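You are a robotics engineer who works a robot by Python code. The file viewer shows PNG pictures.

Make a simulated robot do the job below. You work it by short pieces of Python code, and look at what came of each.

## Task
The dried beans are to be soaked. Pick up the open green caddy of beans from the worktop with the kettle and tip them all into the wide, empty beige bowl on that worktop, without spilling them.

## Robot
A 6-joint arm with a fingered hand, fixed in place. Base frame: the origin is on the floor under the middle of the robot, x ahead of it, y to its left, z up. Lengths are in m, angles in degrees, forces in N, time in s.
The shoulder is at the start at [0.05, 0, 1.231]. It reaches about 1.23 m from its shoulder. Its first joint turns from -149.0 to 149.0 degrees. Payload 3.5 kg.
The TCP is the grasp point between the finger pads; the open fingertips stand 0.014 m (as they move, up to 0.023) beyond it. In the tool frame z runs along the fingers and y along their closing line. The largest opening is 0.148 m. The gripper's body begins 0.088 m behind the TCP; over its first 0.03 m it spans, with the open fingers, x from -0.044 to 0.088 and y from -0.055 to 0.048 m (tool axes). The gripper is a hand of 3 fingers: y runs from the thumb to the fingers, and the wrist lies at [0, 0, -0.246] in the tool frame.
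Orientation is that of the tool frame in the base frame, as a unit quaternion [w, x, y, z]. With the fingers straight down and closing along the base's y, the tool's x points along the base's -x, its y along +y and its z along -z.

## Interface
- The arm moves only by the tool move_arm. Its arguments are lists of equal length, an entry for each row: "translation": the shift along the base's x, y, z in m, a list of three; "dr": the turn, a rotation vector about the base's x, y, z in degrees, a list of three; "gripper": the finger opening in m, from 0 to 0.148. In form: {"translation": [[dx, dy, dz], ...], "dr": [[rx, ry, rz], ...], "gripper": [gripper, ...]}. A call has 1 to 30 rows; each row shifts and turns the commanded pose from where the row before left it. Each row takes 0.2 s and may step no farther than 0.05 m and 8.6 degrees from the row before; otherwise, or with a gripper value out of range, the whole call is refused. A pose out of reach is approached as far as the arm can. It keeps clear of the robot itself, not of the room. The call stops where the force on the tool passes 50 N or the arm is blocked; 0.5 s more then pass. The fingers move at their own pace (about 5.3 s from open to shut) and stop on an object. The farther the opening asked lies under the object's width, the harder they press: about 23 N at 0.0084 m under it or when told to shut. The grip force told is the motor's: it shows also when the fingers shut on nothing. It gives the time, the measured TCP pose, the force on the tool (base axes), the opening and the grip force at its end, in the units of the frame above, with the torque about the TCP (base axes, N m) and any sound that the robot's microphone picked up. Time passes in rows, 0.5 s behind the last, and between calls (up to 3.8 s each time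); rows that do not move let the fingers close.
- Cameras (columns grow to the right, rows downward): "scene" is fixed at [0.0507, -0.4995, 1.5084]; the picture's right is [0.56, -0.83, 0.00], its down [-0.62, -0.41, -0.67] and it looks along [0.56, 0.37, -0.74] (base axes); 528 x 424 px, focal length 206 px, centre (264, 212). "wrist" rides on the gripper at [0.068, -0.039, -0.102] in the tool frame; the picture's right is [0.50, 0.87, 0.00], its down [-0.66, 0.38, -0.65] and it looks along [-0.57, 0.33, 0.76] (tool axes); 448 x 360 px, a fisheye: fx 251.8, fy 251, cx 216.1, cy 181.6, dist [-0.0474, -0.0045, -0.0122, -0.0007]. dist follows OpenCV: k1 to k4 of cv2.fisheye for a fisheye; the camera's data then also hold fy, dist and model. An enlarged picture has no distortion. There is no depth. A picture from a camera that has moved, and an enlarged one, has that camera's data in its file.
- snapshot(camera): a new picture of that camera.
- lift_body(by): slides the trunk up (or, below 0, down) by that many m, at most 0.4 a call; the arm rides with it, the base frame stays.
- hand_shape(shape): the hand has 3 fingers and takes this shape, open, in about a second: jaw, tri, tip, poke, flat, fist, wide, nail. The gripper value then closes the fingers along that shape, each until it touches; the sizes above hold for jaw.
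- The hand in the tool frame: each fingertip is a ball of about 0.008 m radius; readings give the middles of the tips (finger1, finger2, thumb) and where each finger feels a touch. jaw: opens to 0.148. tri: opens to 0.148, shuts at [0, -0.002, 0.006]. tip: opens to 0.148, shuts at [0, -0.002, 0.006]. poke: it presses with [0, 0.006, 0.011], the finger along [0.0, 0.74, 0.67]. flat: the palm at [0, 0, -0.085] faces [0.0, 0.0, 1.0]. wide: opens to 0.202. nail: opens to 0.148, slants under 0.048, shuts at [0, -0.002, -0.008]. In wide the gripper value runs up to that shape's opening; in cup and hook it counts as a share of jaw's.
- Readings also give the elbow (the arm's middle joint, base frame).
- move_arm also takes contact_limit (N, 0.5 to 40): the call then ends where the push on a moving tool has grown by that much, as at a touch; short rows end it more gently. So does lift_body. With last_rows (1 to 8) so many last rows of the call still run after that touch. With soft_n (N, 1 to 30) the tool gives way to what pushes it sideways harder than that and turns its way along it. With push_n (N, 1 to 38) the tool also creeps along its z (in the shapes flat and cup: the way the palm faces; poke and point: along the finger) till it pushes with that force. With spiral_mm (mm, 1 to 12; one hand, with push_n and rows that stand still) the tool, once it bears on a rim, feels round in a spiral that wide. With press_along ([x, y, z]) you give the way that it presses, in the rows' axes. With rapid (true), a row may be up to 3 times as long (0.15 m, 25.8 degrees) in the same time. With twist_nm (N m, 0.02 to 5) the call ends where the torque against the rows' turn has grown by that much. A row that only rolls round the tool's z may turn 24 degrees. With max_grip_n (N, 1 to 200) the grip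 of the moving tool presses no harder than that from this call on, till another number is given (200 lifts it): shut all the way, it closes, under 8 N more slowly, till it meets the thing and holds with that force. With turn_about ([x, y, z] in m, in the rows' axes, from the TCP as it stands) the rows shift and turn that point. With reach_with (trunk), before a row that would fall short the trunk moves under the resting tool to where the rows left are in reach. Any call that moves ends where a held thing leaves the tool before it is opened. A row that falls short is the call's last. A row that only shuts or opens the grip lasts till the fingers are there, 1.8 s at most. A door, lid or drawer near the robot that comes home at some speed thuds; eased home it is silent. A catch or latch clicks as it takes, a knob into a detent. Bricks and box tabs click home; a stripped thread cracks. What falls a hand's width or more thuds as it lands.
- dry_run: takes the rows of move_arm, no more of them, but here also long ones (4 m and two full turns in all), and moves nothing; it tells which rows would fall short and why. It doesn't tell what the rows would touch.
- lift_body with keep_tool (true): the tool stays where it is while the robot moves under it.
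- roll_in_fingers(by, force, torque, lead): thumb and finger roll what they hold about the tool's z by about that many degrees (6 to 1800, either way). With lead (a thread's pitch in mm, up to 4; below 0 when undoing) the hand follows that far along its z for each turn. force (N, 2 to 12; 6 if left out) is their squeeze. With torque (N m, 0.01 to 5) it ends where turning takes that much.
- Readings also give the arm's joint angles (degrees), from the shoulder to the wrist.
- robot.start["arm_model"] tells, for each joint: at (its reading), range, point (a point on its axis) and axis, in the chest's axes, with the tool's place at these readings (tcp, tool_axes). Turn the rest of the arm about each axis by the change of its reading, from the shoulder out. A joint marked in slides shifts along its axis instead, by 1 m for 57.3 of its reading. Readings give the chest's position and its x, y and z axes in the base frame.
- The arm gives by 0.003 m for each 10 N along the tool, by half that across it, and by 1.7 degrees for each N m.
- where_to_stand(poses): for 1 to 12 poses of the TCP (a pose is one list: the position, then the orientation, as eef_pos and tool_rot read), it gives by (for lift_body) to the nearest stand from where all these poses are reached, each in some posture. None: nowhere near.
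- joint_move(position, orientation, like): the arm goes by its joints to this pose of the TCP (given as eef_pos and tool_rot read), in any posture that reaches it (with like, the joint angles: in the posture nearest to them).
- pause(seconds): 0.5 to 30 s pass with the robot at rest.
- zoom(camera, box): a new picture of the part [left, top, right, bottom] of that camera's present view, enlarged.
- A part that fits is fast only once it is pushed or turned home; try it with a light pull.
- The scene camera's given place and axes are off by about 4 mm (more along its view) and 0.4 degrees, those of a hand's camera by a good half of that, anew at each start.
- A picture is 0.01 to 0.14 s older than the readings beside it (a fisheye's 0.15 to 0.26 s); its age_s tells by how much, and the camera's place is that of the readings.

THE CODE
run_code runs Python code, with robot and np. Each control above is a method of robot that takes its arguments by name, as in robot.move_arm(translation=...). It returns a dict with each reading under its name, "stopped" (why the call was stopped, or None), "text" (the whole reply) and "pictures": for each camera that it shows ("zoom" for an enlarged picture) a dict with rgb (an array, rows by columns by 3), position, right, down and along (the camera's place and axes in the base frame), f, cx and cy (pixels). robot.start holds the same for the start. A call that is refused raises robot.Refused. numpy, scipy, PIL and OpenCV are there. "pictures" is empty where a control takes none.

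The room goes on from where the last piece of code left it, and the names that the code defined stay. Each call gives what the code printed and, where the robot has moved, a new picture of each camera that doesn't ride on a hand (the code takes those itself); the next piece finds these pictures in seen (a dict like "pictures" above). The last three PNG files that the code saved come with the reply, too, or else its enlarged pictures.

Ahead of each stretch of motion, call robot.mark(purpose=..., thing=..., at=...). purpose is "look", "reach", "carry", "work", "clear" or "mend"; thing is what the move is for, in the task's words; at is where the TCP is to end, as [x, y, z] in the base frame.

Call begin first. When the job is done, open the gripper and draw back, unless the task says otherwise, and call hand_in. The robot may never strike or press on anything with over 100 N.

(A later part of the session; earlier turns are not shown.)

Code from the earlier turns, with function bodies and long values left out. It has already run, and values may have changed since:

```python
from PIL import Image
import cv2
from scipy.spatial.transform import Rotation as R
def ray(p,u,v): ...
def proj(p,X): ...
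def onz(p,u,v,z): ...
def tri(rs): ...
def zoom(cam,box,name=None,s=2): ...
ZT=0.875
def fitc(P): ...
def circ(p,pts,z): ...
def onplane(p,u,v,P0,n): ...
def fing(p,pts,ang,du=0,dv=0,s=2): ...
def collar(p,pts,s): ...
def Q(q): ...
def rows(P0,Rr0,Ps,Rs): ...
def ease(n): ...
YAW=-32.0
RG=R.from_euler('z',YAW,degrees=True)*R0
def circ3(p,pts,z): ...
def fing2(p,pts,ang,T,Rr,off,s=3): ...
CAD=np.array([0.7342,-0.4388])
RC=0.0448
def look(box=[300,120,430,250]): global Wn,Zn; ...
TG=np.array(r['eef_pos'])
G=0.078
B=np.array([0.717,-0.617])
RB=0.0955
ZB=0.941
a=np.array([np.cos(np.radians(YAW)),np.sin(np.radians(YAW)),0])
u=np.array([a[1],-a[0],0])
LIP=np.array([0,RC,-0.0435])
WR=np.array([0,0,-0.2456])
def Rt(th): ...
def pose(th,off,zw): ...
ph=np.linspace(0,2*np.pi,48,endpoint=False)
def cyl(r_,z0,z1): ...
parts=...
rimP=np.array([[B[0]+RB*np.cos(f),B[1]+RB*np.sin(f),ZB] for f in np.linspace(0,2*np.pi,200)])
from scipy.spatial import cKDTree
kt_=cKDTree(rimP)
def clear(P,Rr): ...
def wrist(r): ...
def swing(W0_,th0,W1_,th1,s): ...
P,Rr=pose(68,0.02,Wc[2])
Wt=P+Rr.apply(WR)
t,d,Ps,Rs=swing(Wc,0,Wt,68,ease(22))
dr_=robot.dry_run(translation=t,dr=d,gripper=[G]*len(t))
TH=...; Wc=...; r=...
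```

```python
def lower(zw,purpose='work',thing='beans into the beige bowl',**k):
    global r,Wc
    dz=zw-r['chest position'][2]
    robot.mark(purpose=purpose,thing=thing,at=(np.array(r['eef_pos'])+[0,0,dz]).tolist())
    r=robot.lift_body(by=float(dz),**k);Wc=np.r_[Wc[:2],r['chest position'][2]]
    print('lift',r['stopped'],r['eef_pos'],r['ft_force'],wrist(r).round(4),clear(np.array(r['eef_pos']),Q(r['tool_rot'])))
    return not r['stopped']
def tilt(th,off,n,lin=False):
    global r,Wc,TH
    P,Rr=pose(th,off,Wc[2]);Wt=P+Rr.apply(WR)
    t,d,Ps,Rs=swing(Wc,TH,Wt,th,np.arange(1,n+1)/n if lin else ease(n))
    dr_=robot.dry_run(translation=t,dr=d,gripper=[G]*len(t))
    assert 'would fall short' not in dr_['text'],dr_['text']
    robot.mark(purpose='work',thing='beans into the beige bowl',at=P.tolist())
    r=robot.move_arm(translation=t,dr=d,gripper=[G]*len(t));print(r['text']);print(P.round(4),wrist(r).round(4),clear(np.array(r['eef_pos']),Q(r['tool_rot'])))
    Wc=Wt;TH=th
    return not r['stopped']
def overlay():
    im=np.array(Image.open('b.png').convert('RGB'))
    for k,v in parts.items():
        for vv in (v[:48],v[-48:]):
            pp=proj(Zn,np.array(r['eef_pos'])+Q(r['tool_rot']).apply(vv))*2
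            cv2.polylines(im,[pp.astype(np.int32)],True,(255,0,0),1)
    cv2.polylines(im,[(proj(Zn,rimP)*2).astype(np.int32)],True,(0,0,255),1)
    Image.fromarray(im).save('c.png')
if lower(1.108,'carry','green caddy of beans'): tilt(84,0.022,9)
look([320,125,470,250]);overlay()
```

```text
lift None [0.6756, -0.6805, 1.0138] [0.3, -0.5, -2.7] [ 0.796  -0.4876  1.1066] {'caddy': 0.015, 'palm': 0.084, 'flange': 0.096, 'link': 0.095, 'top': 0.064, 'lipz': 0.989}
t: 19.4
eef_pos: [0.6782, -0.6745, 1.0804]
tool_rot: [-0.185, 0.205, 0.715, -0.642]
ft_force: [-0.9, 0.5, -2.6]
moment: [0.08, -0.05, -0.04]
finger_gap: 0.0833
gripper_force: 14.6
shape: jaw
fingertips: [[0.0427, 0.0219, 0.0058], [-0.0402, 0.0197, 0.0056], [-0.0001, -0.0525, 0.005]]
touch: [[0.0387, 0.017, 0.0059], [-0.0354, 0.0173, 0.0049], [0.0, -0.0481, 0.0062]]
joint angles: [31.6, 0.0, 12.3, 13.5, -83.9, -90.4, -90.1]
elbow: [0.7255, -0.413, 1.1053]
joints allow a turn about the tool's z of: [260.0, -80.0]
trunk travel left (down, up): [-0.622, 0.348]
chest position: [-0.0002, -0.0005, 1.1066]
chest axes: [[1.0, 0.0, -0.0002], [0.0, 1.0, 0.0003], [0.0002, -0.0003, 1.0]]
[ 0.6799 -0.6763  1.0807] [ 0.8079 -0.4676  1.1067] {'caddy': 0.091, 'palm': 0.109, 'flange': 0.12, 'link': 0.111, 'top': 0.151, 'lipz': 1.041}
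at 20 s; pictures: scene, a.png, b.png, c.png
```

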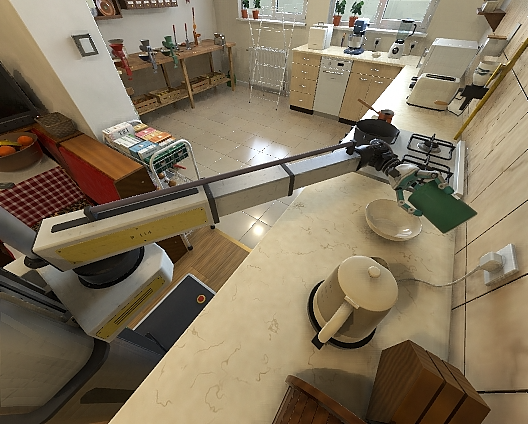

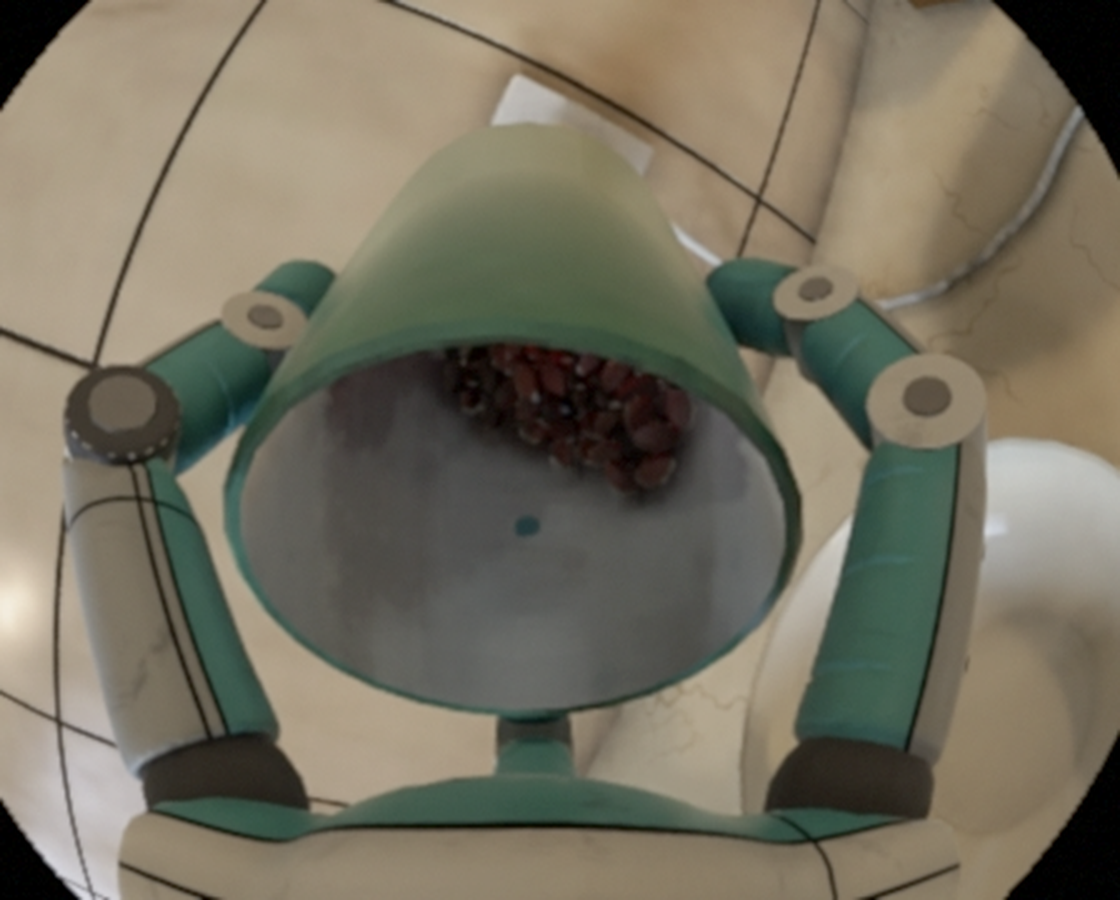

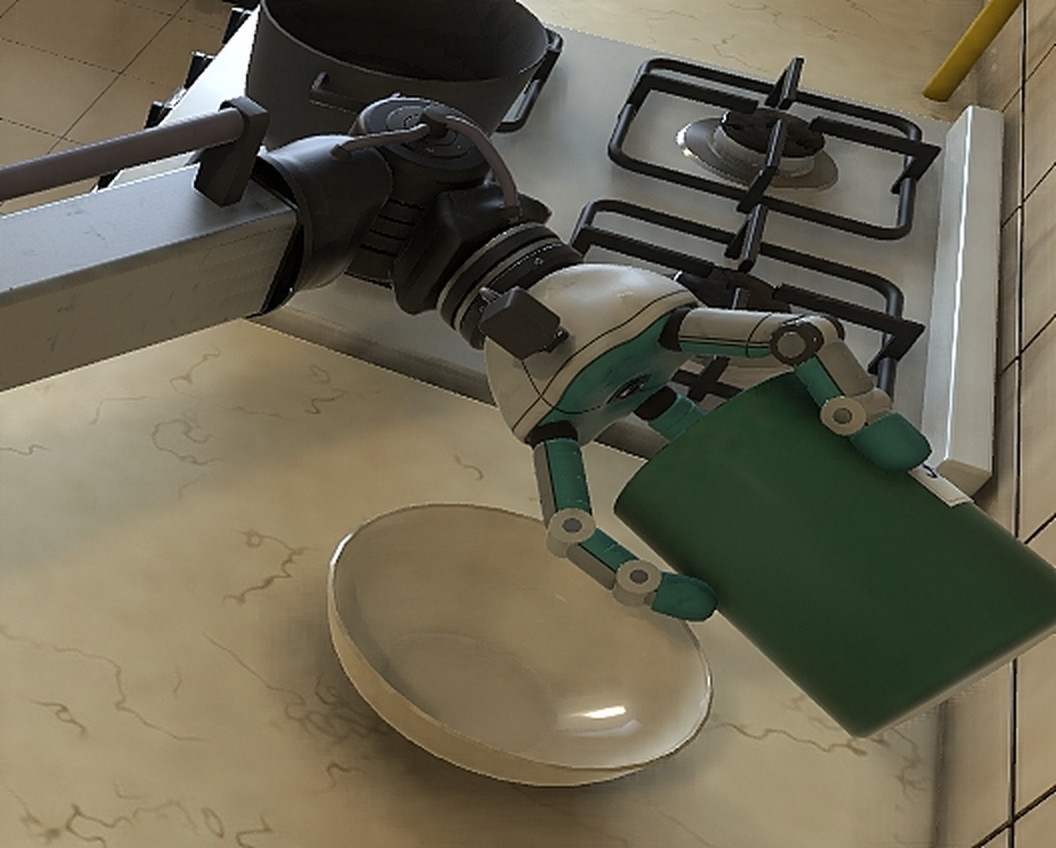

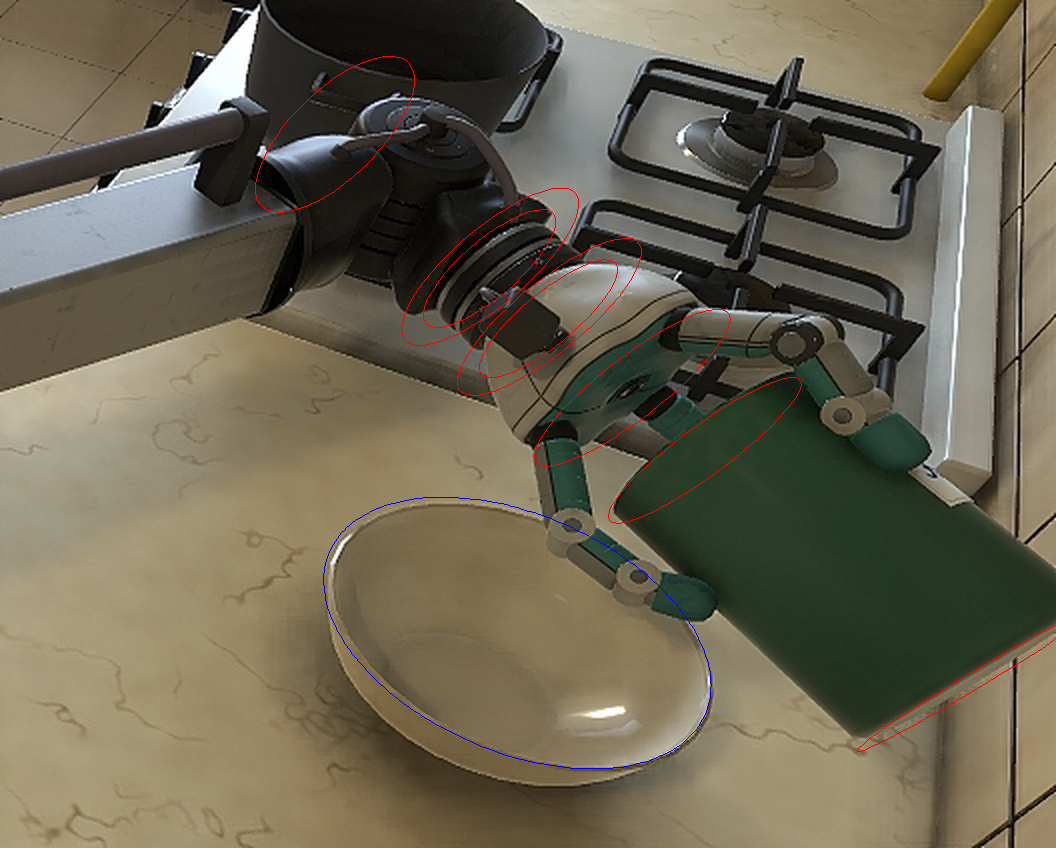

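```python
if lower(1.029): tilt(98,0.022,12)
look([320,135,470,260]);overlay()
```

```text
lift None [0.6765, -0.6752, 1.0024] [0.6, 0.0, -2.4] [ 0.8059 -0.468   1.0274] {'caddy': 0.014, 'palm': 0.038, 'flange': 0.042, 'link': 0.034, 'top': 0.074, 'lipz': 0.962}
t: 25.3
eef_pos: [0.6827, -0.6638, 1.0633]
tool_rot: [0.208, -0.182, -0.628, 0.728]
ft_force: [-0.2, 0.9, -2.4]
moment: [0.07, -0.1, 0.0]
finger_gap: 0.0837
gripper_force: 15.0
shape: jaw
fingertips: [[0.0427, 0.0219, 0.0058], [-0.0404, 0.0196, 0.0061], [-0.0001, -0.0525, 0.005]]
touch: [[0.0404, 0.0184, 0.0061], [-0.0352, 0.0179, 0.0062], [0.001, -0.0481, 0.0058]]
joint angles: [31.0, 0.0, 12.2, 13.5, -98.3, -91.0, -89.9]
elbow: [0.7279, -0.4055, 1.0309]
joints allow a turn about the tool's z of: [260.0, -80.0]
trunk travel left (down, up): [-0.544, 0.426]
chest position: [0.0009, -0.0014, 1.0277]
chest axes: [[1.0, 0.0, -0.0002], [0.0, 1.0, 0.0002], [0.0002, -0.0002, 1.0]]
[ 0.6858 -0.6669  1.0619] [ 0.8118 -0.458   1.0275] {'caddy': 0.082, 'palm': 0.061, 'flange': 0.063, 'link': 0.051, 'top': 0.099, 'lipz': 1.013}
at 26 s; pictures: scene, a.png, b.png, c.png
```

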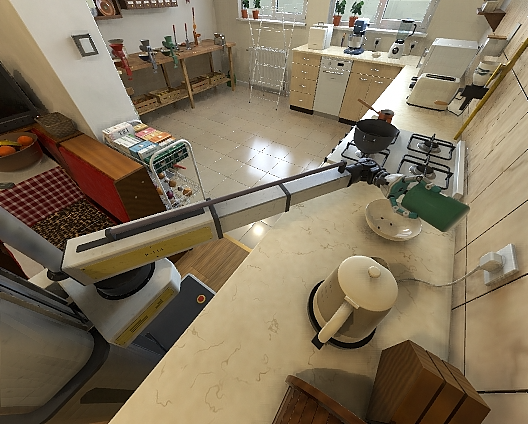

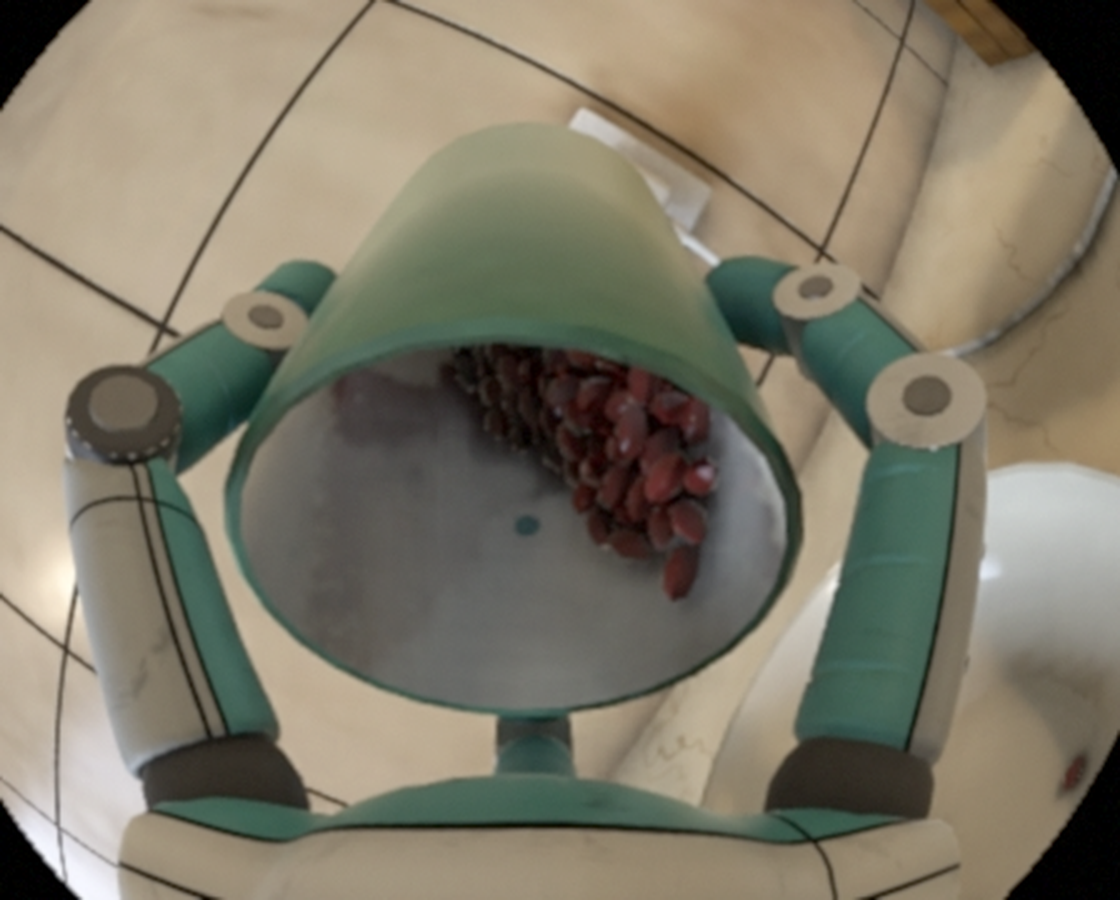

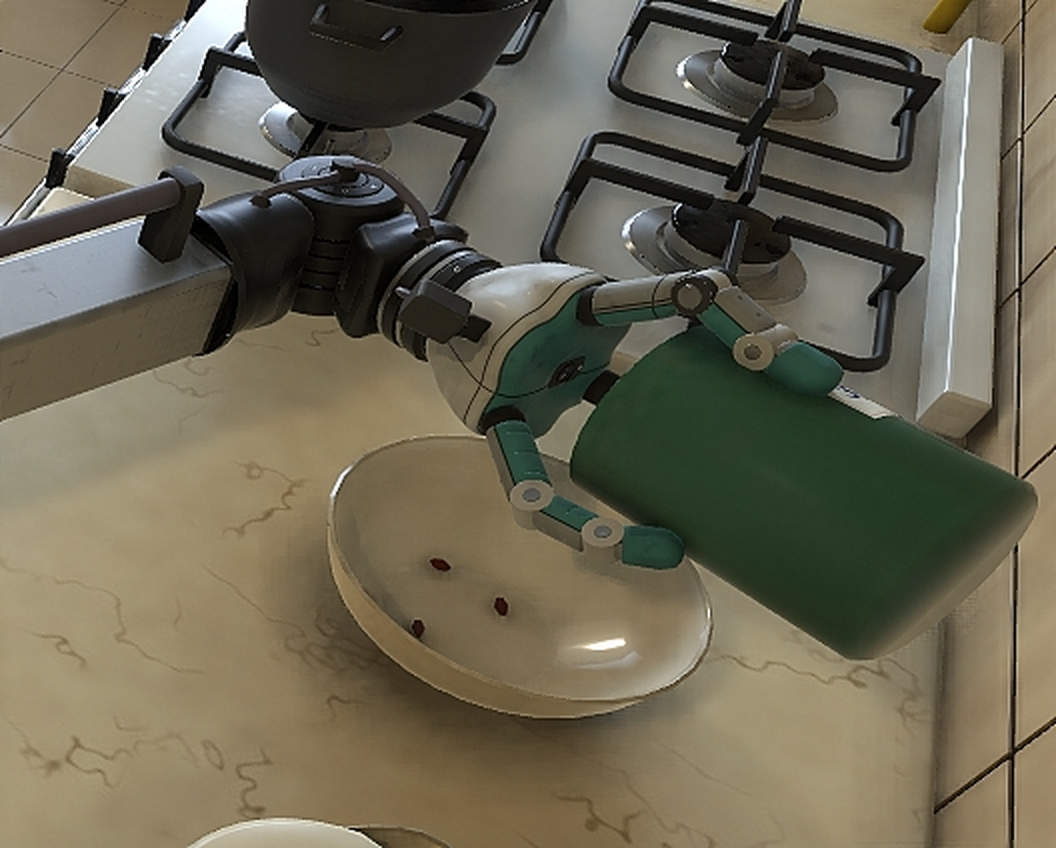

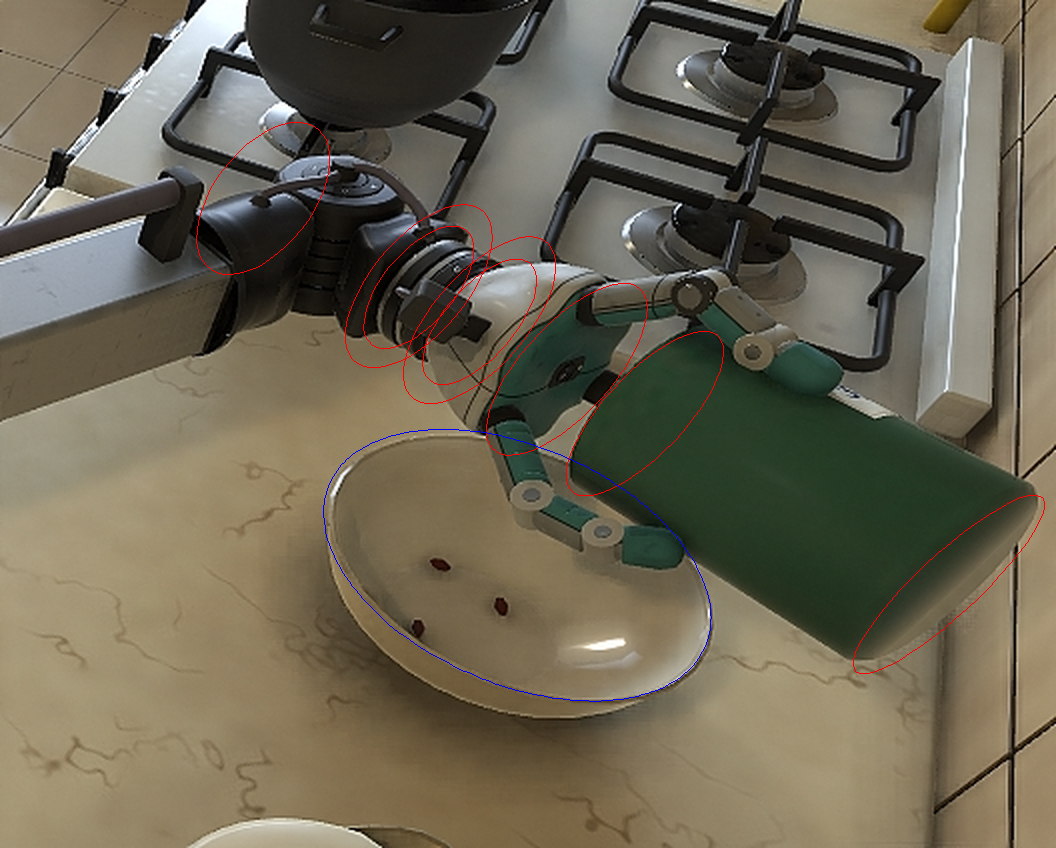

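```python
if lower(0.984): tilt(107,0.02,16)
look([320,135,470,260])
```

```text
lift None [0.6845, -0.6634, 1.0195] [0.2, -0.5, -2.8] [ 0.8137 -0.4575  0.9844] {'caddy': 0.038, 'palm': 0.026, 'flange': 0.02, 'link': 0.016, 'top': 0.056, 'lipz': 0.969}
t: 30.6
eef_pos: [0.6884, -0.656, 1.0568]
tool_rot: [0.221, -0.164, -0.569, 0.775]
ft_force: [-0.4, 0.5, -2.4]
moment: [0.06, -0.06, 0.02]
finger_gap: 0.0836
gripper_force: 14.8
shape: jaw
fingertips: [[0.0427, 0.0219, 0.0058], [-0.0404, 0.0196, 0.0061], [-0.0001, -0.0525, 0.005]]
touch: [[0.0399, 0.0181, 0.0055], [-0.0346, 0.0184, 0.0055], [0.0018, -0.0479, 0.0059]]
joint angles: [30.9, 0.0, 12.3, 13.5, -107.4, -91.1, -90.2]
elbow: [0.7296, -0.404, 0.9838]
joints allow a turn about the tool's z of: [260.0, -80.0]
trunk travel left (down, up): [-0.5, 0.47]
chest position: [-0.0006, 0.0011, 0.9842]
chest axes: [[1.0, 0.0, -0.0002], [0.0, 1.0, 0.0002], [0.0002, -0.0002, 1.0]]
[ 0.6913 -0.6581  1.0558] [ 0.8126 -0.4572  0.9834] {'caddy': 0.08, 'palm': 0.04, 'flange': 0.032, 'link': 0.02, 'top': 0.049, 'lipz': 1.001}
at 32 s; pictures: scene, a.png, b.png
```

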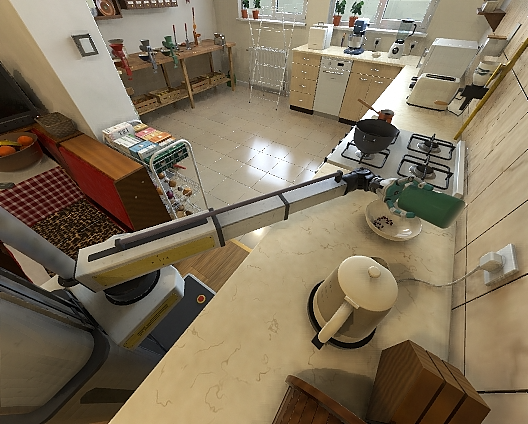

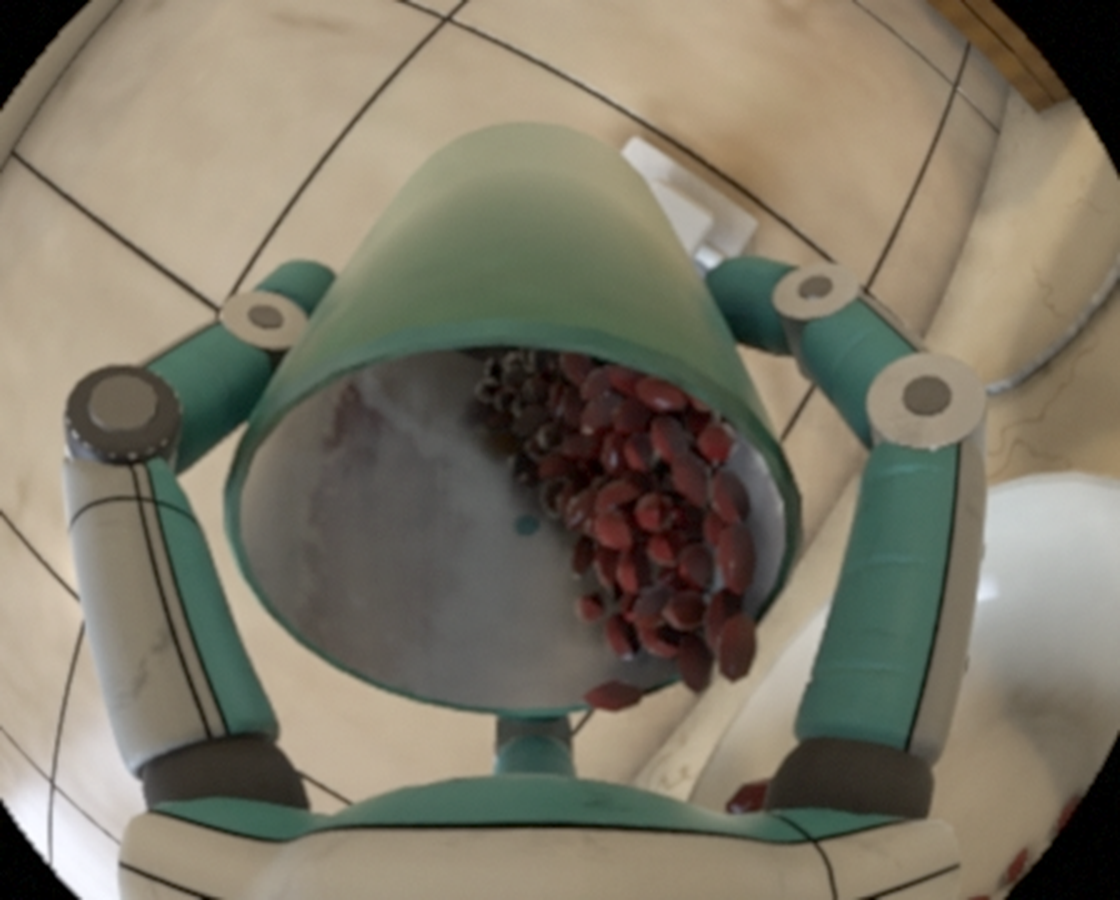

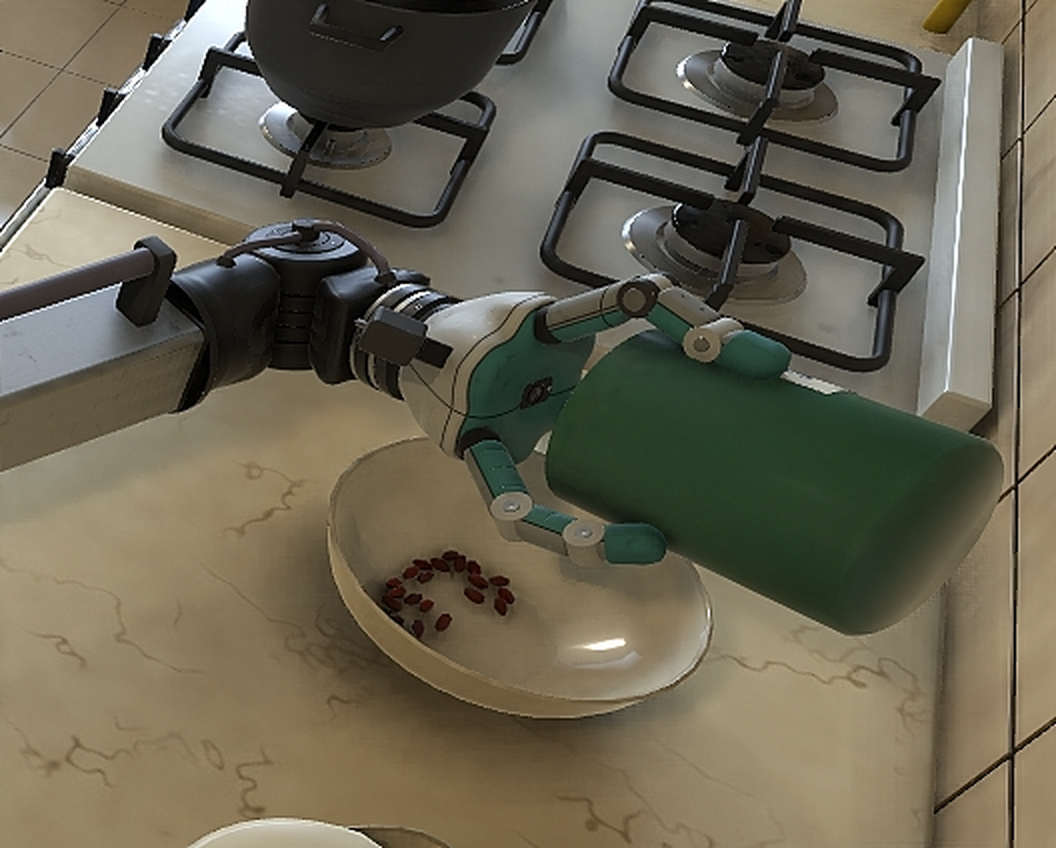

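```python
if lower(0.963): tilt(117,0.022,20,True)
look([320,135,470,260])
```

```text
lift None [0.6889, -0.6555, 1.0363] [-0.1, -0.2, -3.4] [ 0.8133 -0.4569  0.9628] {'caddy': 0.06, 'palm': 0.025, 'flange': 0.012, 'link': 0.01, 'top': 0.029, 'lipz': 0.981}
t: 37.3
eef_pos: [0.6929, -0.648, 1.075]
tool_rot: [0.236, -0.143, -0.502, 0.819]
ft_force: [-0.3, 0.9, -2.6]
moment: [0.1, -0.1, 0.03]
finger_gap: 0.0831
gripper_force: 14.5
shape: jaw
fingertips: [[0.0427, 0.0219, 0.0058], [-0.0404, 0.0196, 0.0061], [-0.0001, -0.0525, 0.005]]
touch: [[0.0403, 0.0186, 0.006], [-0.0349, 0.018, 0.0066], [0.0009, -0.0488, 0.006]]
joint angles: [31.4, 0.0, 12.3, 13.5, -117.1, -90.6, -90.3]
elbow: [0.7234, -0.4128, 0.9608]
joints allow a turn about the tool's z of: [260.0, -80.0]
trunk travel left (down, up): [-0.479, 0.491]
chest position: [-0.0003, 0.0002, 0.9635]
chest axes: [[1.0, 0.0, -0.0002], [0.0, 1.0, 0.0002], [0.0002, -0.0002, 1.0]]
[ 0.6956 -0.6513  1.075 ] [ 0.8087 -0.4624  0.9634] {'caddy': 0.1, 'palm': 0.044, 'flange': 0.023, 'link': 0.01, 'top': 0.025, 'lipz': 1.015}
at 39 s; pictures: scene, a.png, b.png
```

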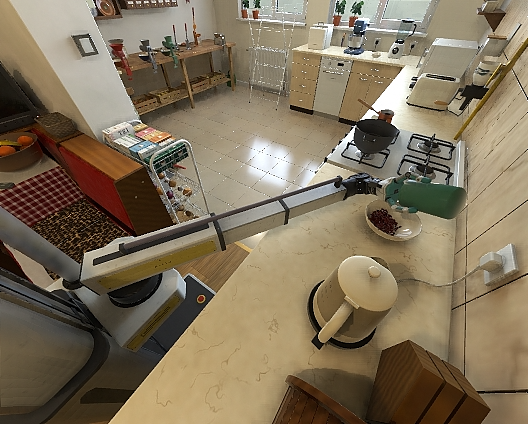

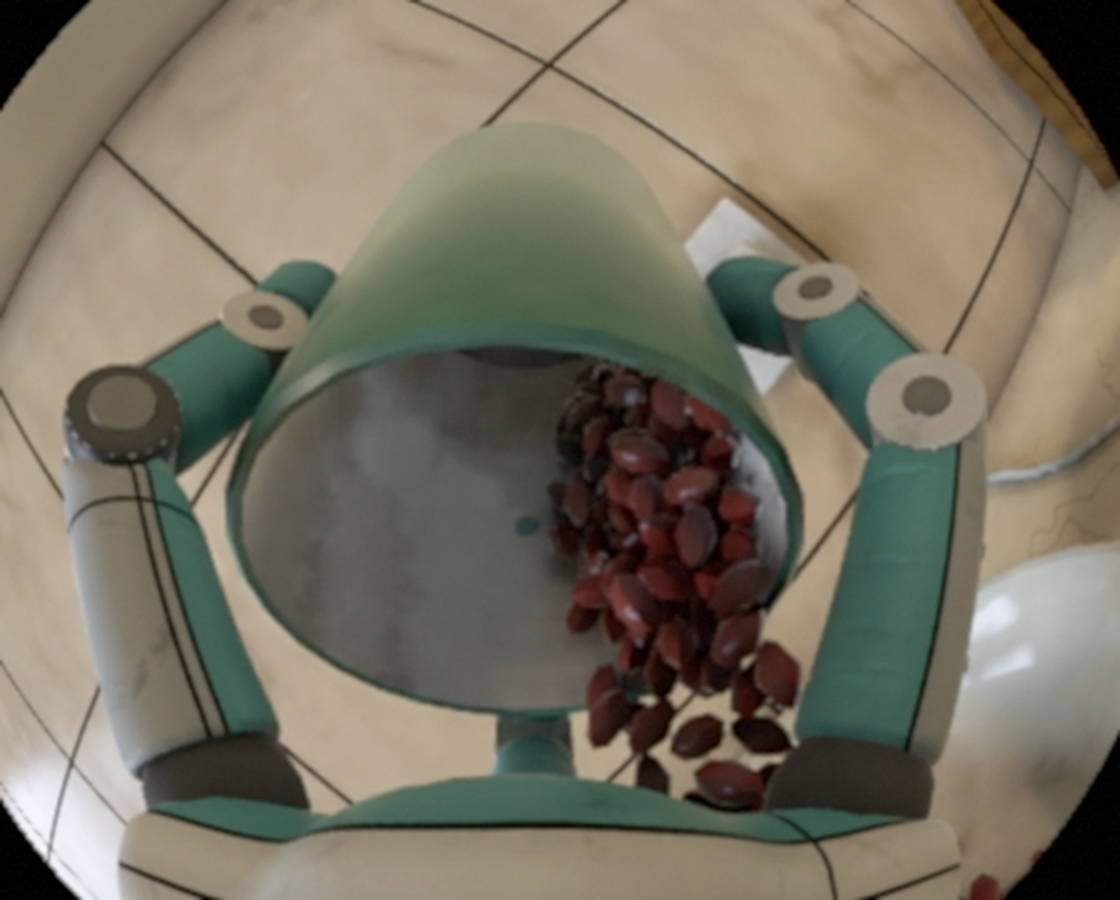

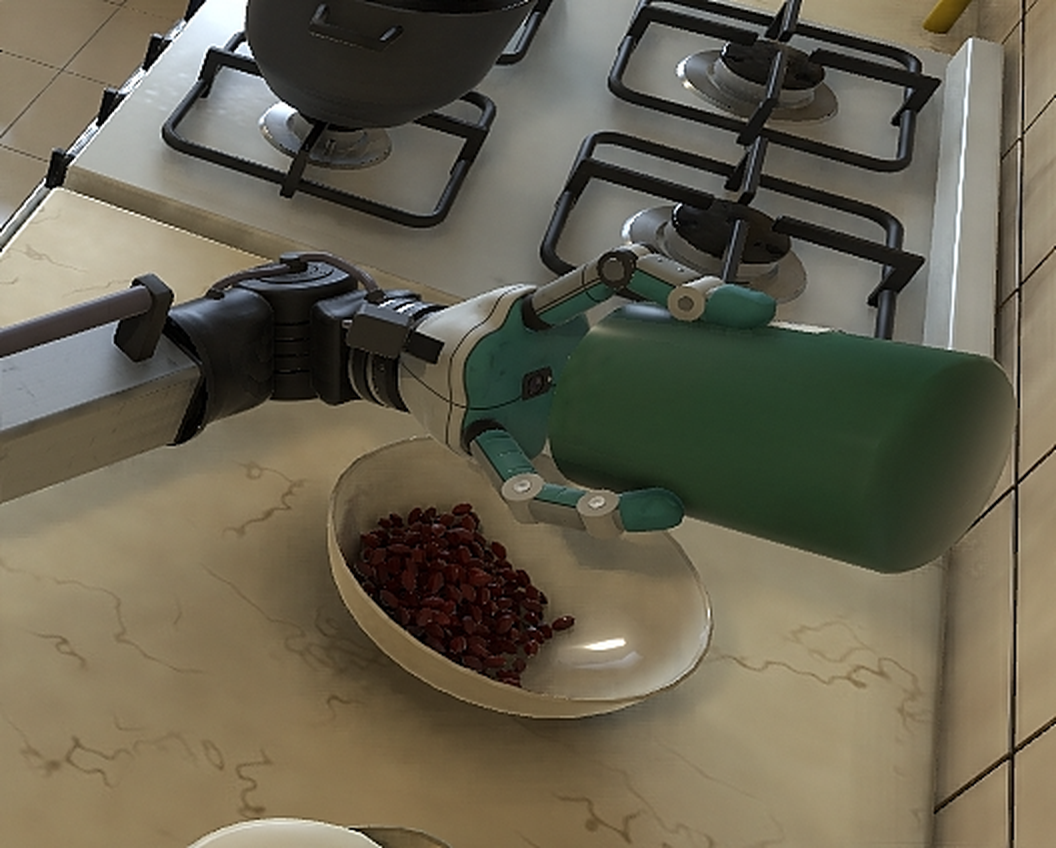

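```python
look([320,135,470,260])
q=zoom('wrist',[160,110,330,290])
im=(255*(q['rgb']/255.)**0.6).astype(np.uint8);Image.fromarray(im).resize((896,896),Image.LANCZOS).save('c.png')
print(proj(Wn,np.array(r['eef_pos'])+Q(r['tool_rot']).apply([[0,.038,z] for z in (-.04,0,.04,.06,.08)]))*2.5)
```

```text
[[715.38624501 628.10543269]
 [683.46790723 481.11629358]
 [658.42939937 381.65481148]
 [648.38792157 344.59783303]
 [639.7166387  313.71166757]]
at 39 s; pictures: a.png, b.png, c.png
```

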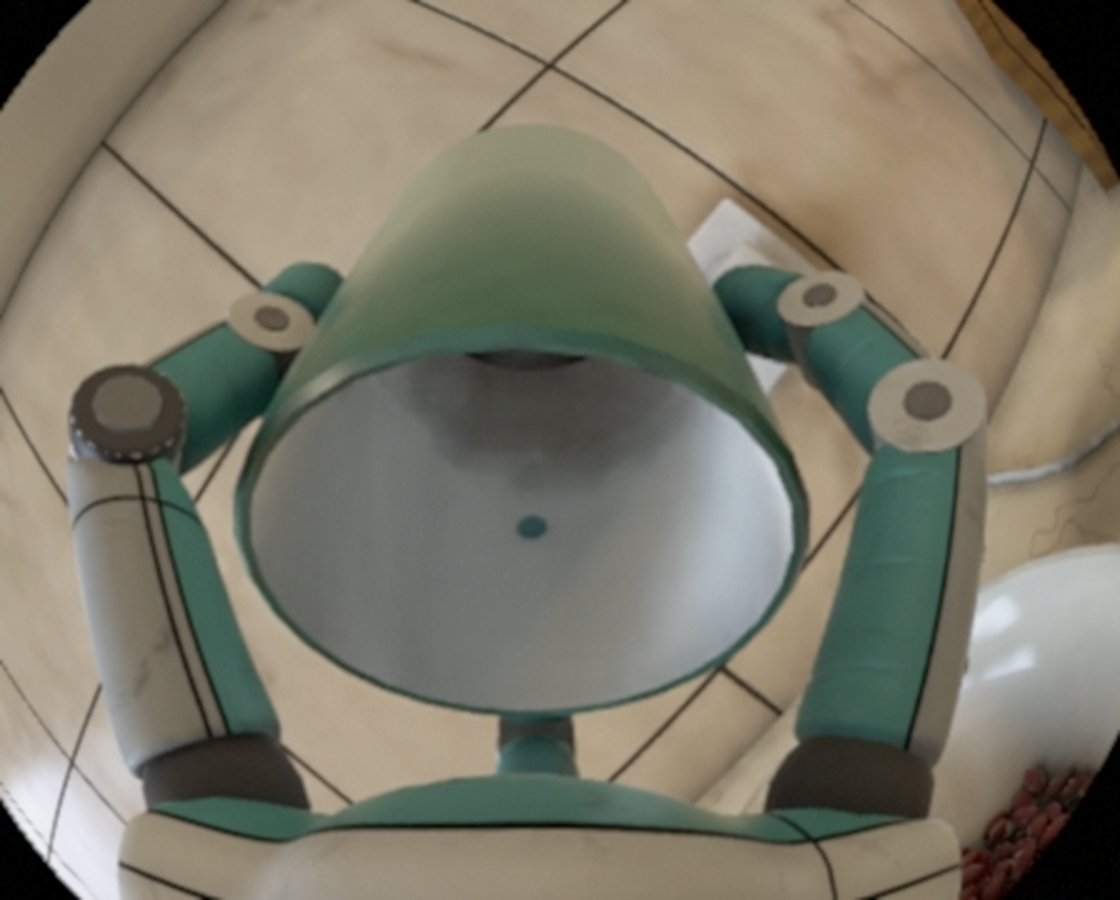

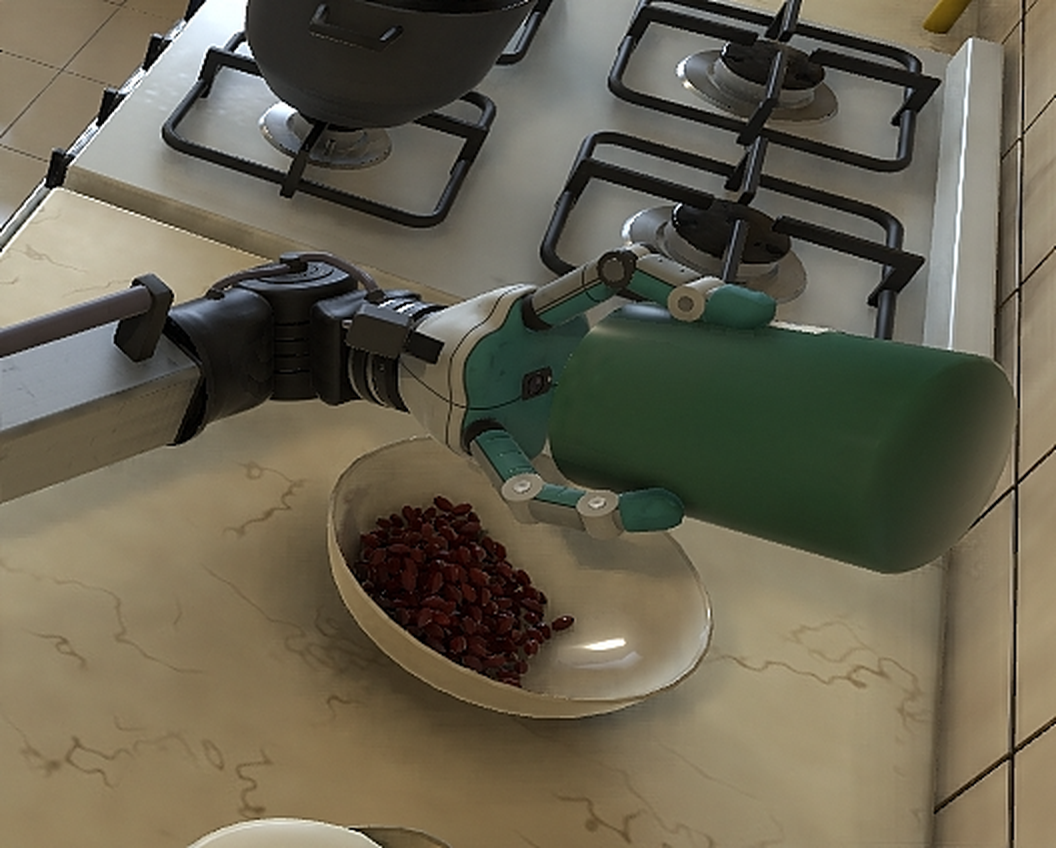

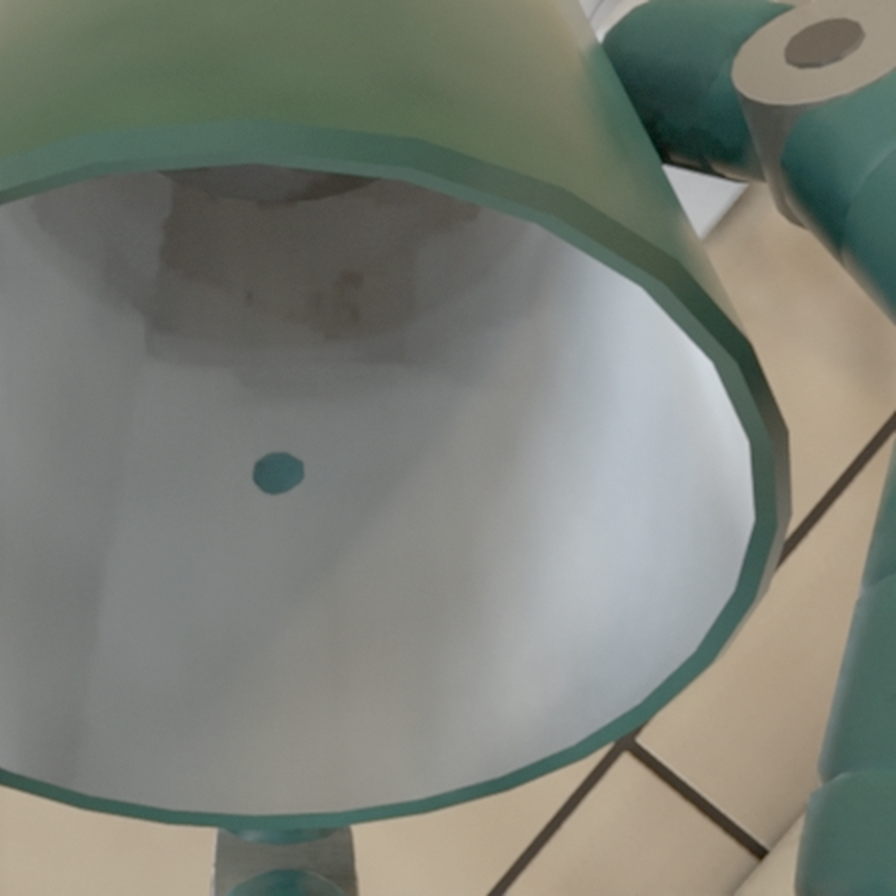

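```python
print(clear(*pose(127,0.025,Wc[2])))
Zprev=Zn
tilt(127,0.025,10)
look([320,135,470,260])
```

```text
{'caddy': 0.129, 'palm': 0.068, 'flange': 0.038, 'link': 0.011, 'top': 0.023, 'lipz': 1.049}
t: 41.3
eef_pos: [0.6966, -0.6418, 1.1118]
tool_rot: [0.247, -0.124, -0.429, 0.86]
ft_force: [-0.2, 0.6, -1.7]
moment: [0.04, 0.0, 0.02]
finger_gap: 0.0824
gripper_force: 12.7
shape: jaw
fingertips: [[0.0417, 0.0234, 0.0057], [-0.0402, 0.0227, 0.0061], [0.0001, -0.0517, 0.0058]]
touch: [[0.0388, 0.02, 0.0061], [-0.0345, 0.019, 0.0064], [-0.0003, -0.0472, 0.0058]]
joint angles: [32.4, 0.0, 12.3, 13.5, -127.0, -89.8, -89.7]
elbow: [0.7142, -0.4254, 0.9675]
joints allow a turn about the tool's z of: [260.0, -80.0]
trunk travel left (down, up): [-0.479, 0.491]
chest position: [-0.0004, 0.0003, 0.9636]
chest axes: [[1.0, 0.0, -0.0001], [0.0, 1.0, 0.0001], [0.0001, -0.0001, 1.0]]
[ 0.6996 -0.6448  1.1113] [ 0.801  -0.4756  0.9642] {'caddy': 0.129, 'palm': 0.067, 'flange': 0.038, 'link': 0.012, 'top': 0.024, 'lipz': 1.05}
at 41 s; pictures: scene, a.png, b.png
```

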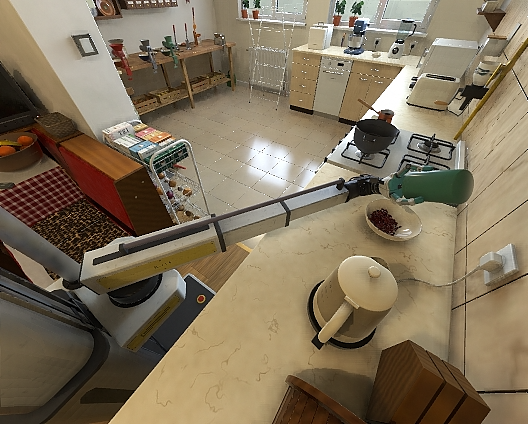

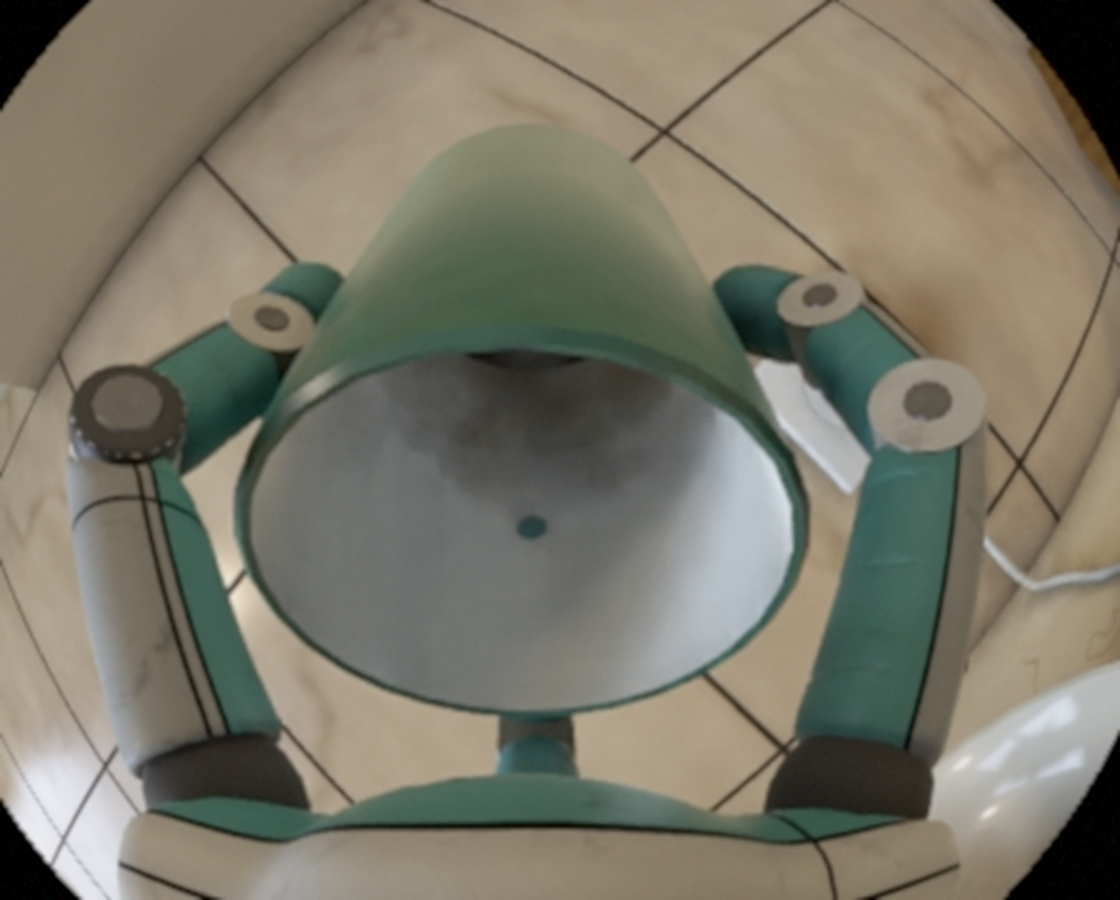

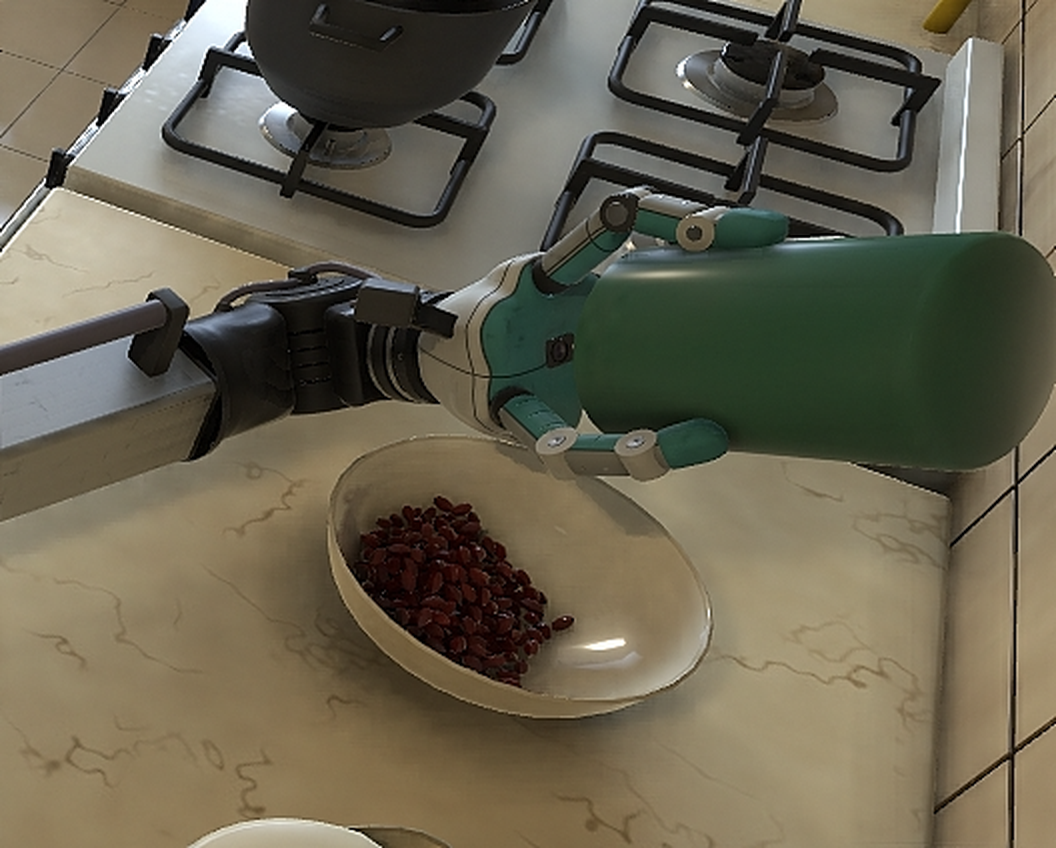

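```python
for uv in [(40,385),(110,240),(230,100),(355,3),(3,382)]:
    print(onplane(Wn,uv[0]/2.5,uv[1]/2.5,np.array([0,-0.85,0]),np.array([0,1,0])).round(3))
```

```text
[ 1.002 -0.85   1.539]
[ 0.852 -0.85   1.57 ]
[ 0.686 -0.85   1.565]
[ 0.549 -0.85   1.546]
[ 1.062 -0.85   1.617]
at 41 s; pictures: none, as the robot has not moved
```

```python
P,Rr=pose(110,0.015,Wc[2]);Wt=P+Rr.apply(WR)
t,d,Ps,Rs=swing(Wc,TH,Wt,110,ease(6));print([clear(p_,r_)['link'] for p_,r_ in zip(Ps,Rs)])
robot.mark(purpose='carry',thing='empty green caddy',at=[CAD[0],CAD[1],0.964])
r=robot.move_arm(translation=t,dr=d,gripper=[G]*len(t));print(r['stopped'],r['eef_pos']);Wc=Wt;TH=110
if not r['stopped'] and lower(1.292,'carry','empty green caddy'):
    Wt=np.r_[CAD,Wc[2]]
    t,d,Ps,Rs=swing(Wc,TH,Wt,0,ease(22));print(min(clear(p_,r_)['caddy'] for p_,r_ in zip(Ps,Rs)))
    dr_=robot.dry_run(translation=t,dr=d,gripper=[G]*len(t));print(dr_['text'])
    if 'would fall short' not in dr_['text']:
        robot.mark(purpose='carry',thing='empty green caddy',at=Ps[-1].tolist())
        r=robot.move_arm(translation=t,dr=d,gripper=[G]*len(t));print(r['text']);Wc=Wt;TH=0
look([300,120,470,260])
```

```text
[0.011, 0.011, 0.011, 0.009, 0.01, 0.012]
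None [0.6936, -0.6488, 1.0467]
lift None [0.6944, -0.6487, 1.3768] [0.6, -0.6, -1.7] [ 0.817  -0.4534  1.2922] {'caddy': 0.387, 'palm': 0.345, 'flange': 0.342, 'link': 0.315, 'top': 0.357, 'lipz': 1.32}
0.024
every row is in reach
fingertips at the last pose, as now bent (base frame): [[0.709, -0.394, 1.041], [0.777, -0.438, 1.041], [0.704, -0.48, 1.041]]
t: 52.0
eef_pos: [0.7314, -0.4369, 1.0479]
tool_rot: [0.0, 0.277, 0.961, 0.0]
ft_force: [-0.7, 0.3, -1.6]
moment: [0.0, 0.01, 0.0]
finger_gap: 0.0822
gripper_force: 11.3
shape: jaw
fingertips: [[0.0427, 0.0251, 0.0066], [-0.0398, 0.0213, 0.006], [0.0003, -0.0508, 0.0061]]
touch: [[0.0391, 0.0212, 0.0067], [-0.0348, 0.0201, 0.0064], [-0.0006, -0.0464, 0.0063]]
joint angles: [32.7, 0.0, 10.1, 11.1, 0.0, -90.1, -90.6]
elbow: [0.6463, -0.385, 1.2923]
joints allow a turn about the tool's z of: [260.0, -80.0]
trunk travel left (down, up): [-0.808, 0.162]
chest position: [0.0005, 0.0004, 1.2937]
chest axes: [[1.0, 0.0, -0.0002], [0.0, 1.0, 0.0002], [0.0002, -0.0002, 1.0]]
at 52 s; pictures: scene, a.png, b.png
```

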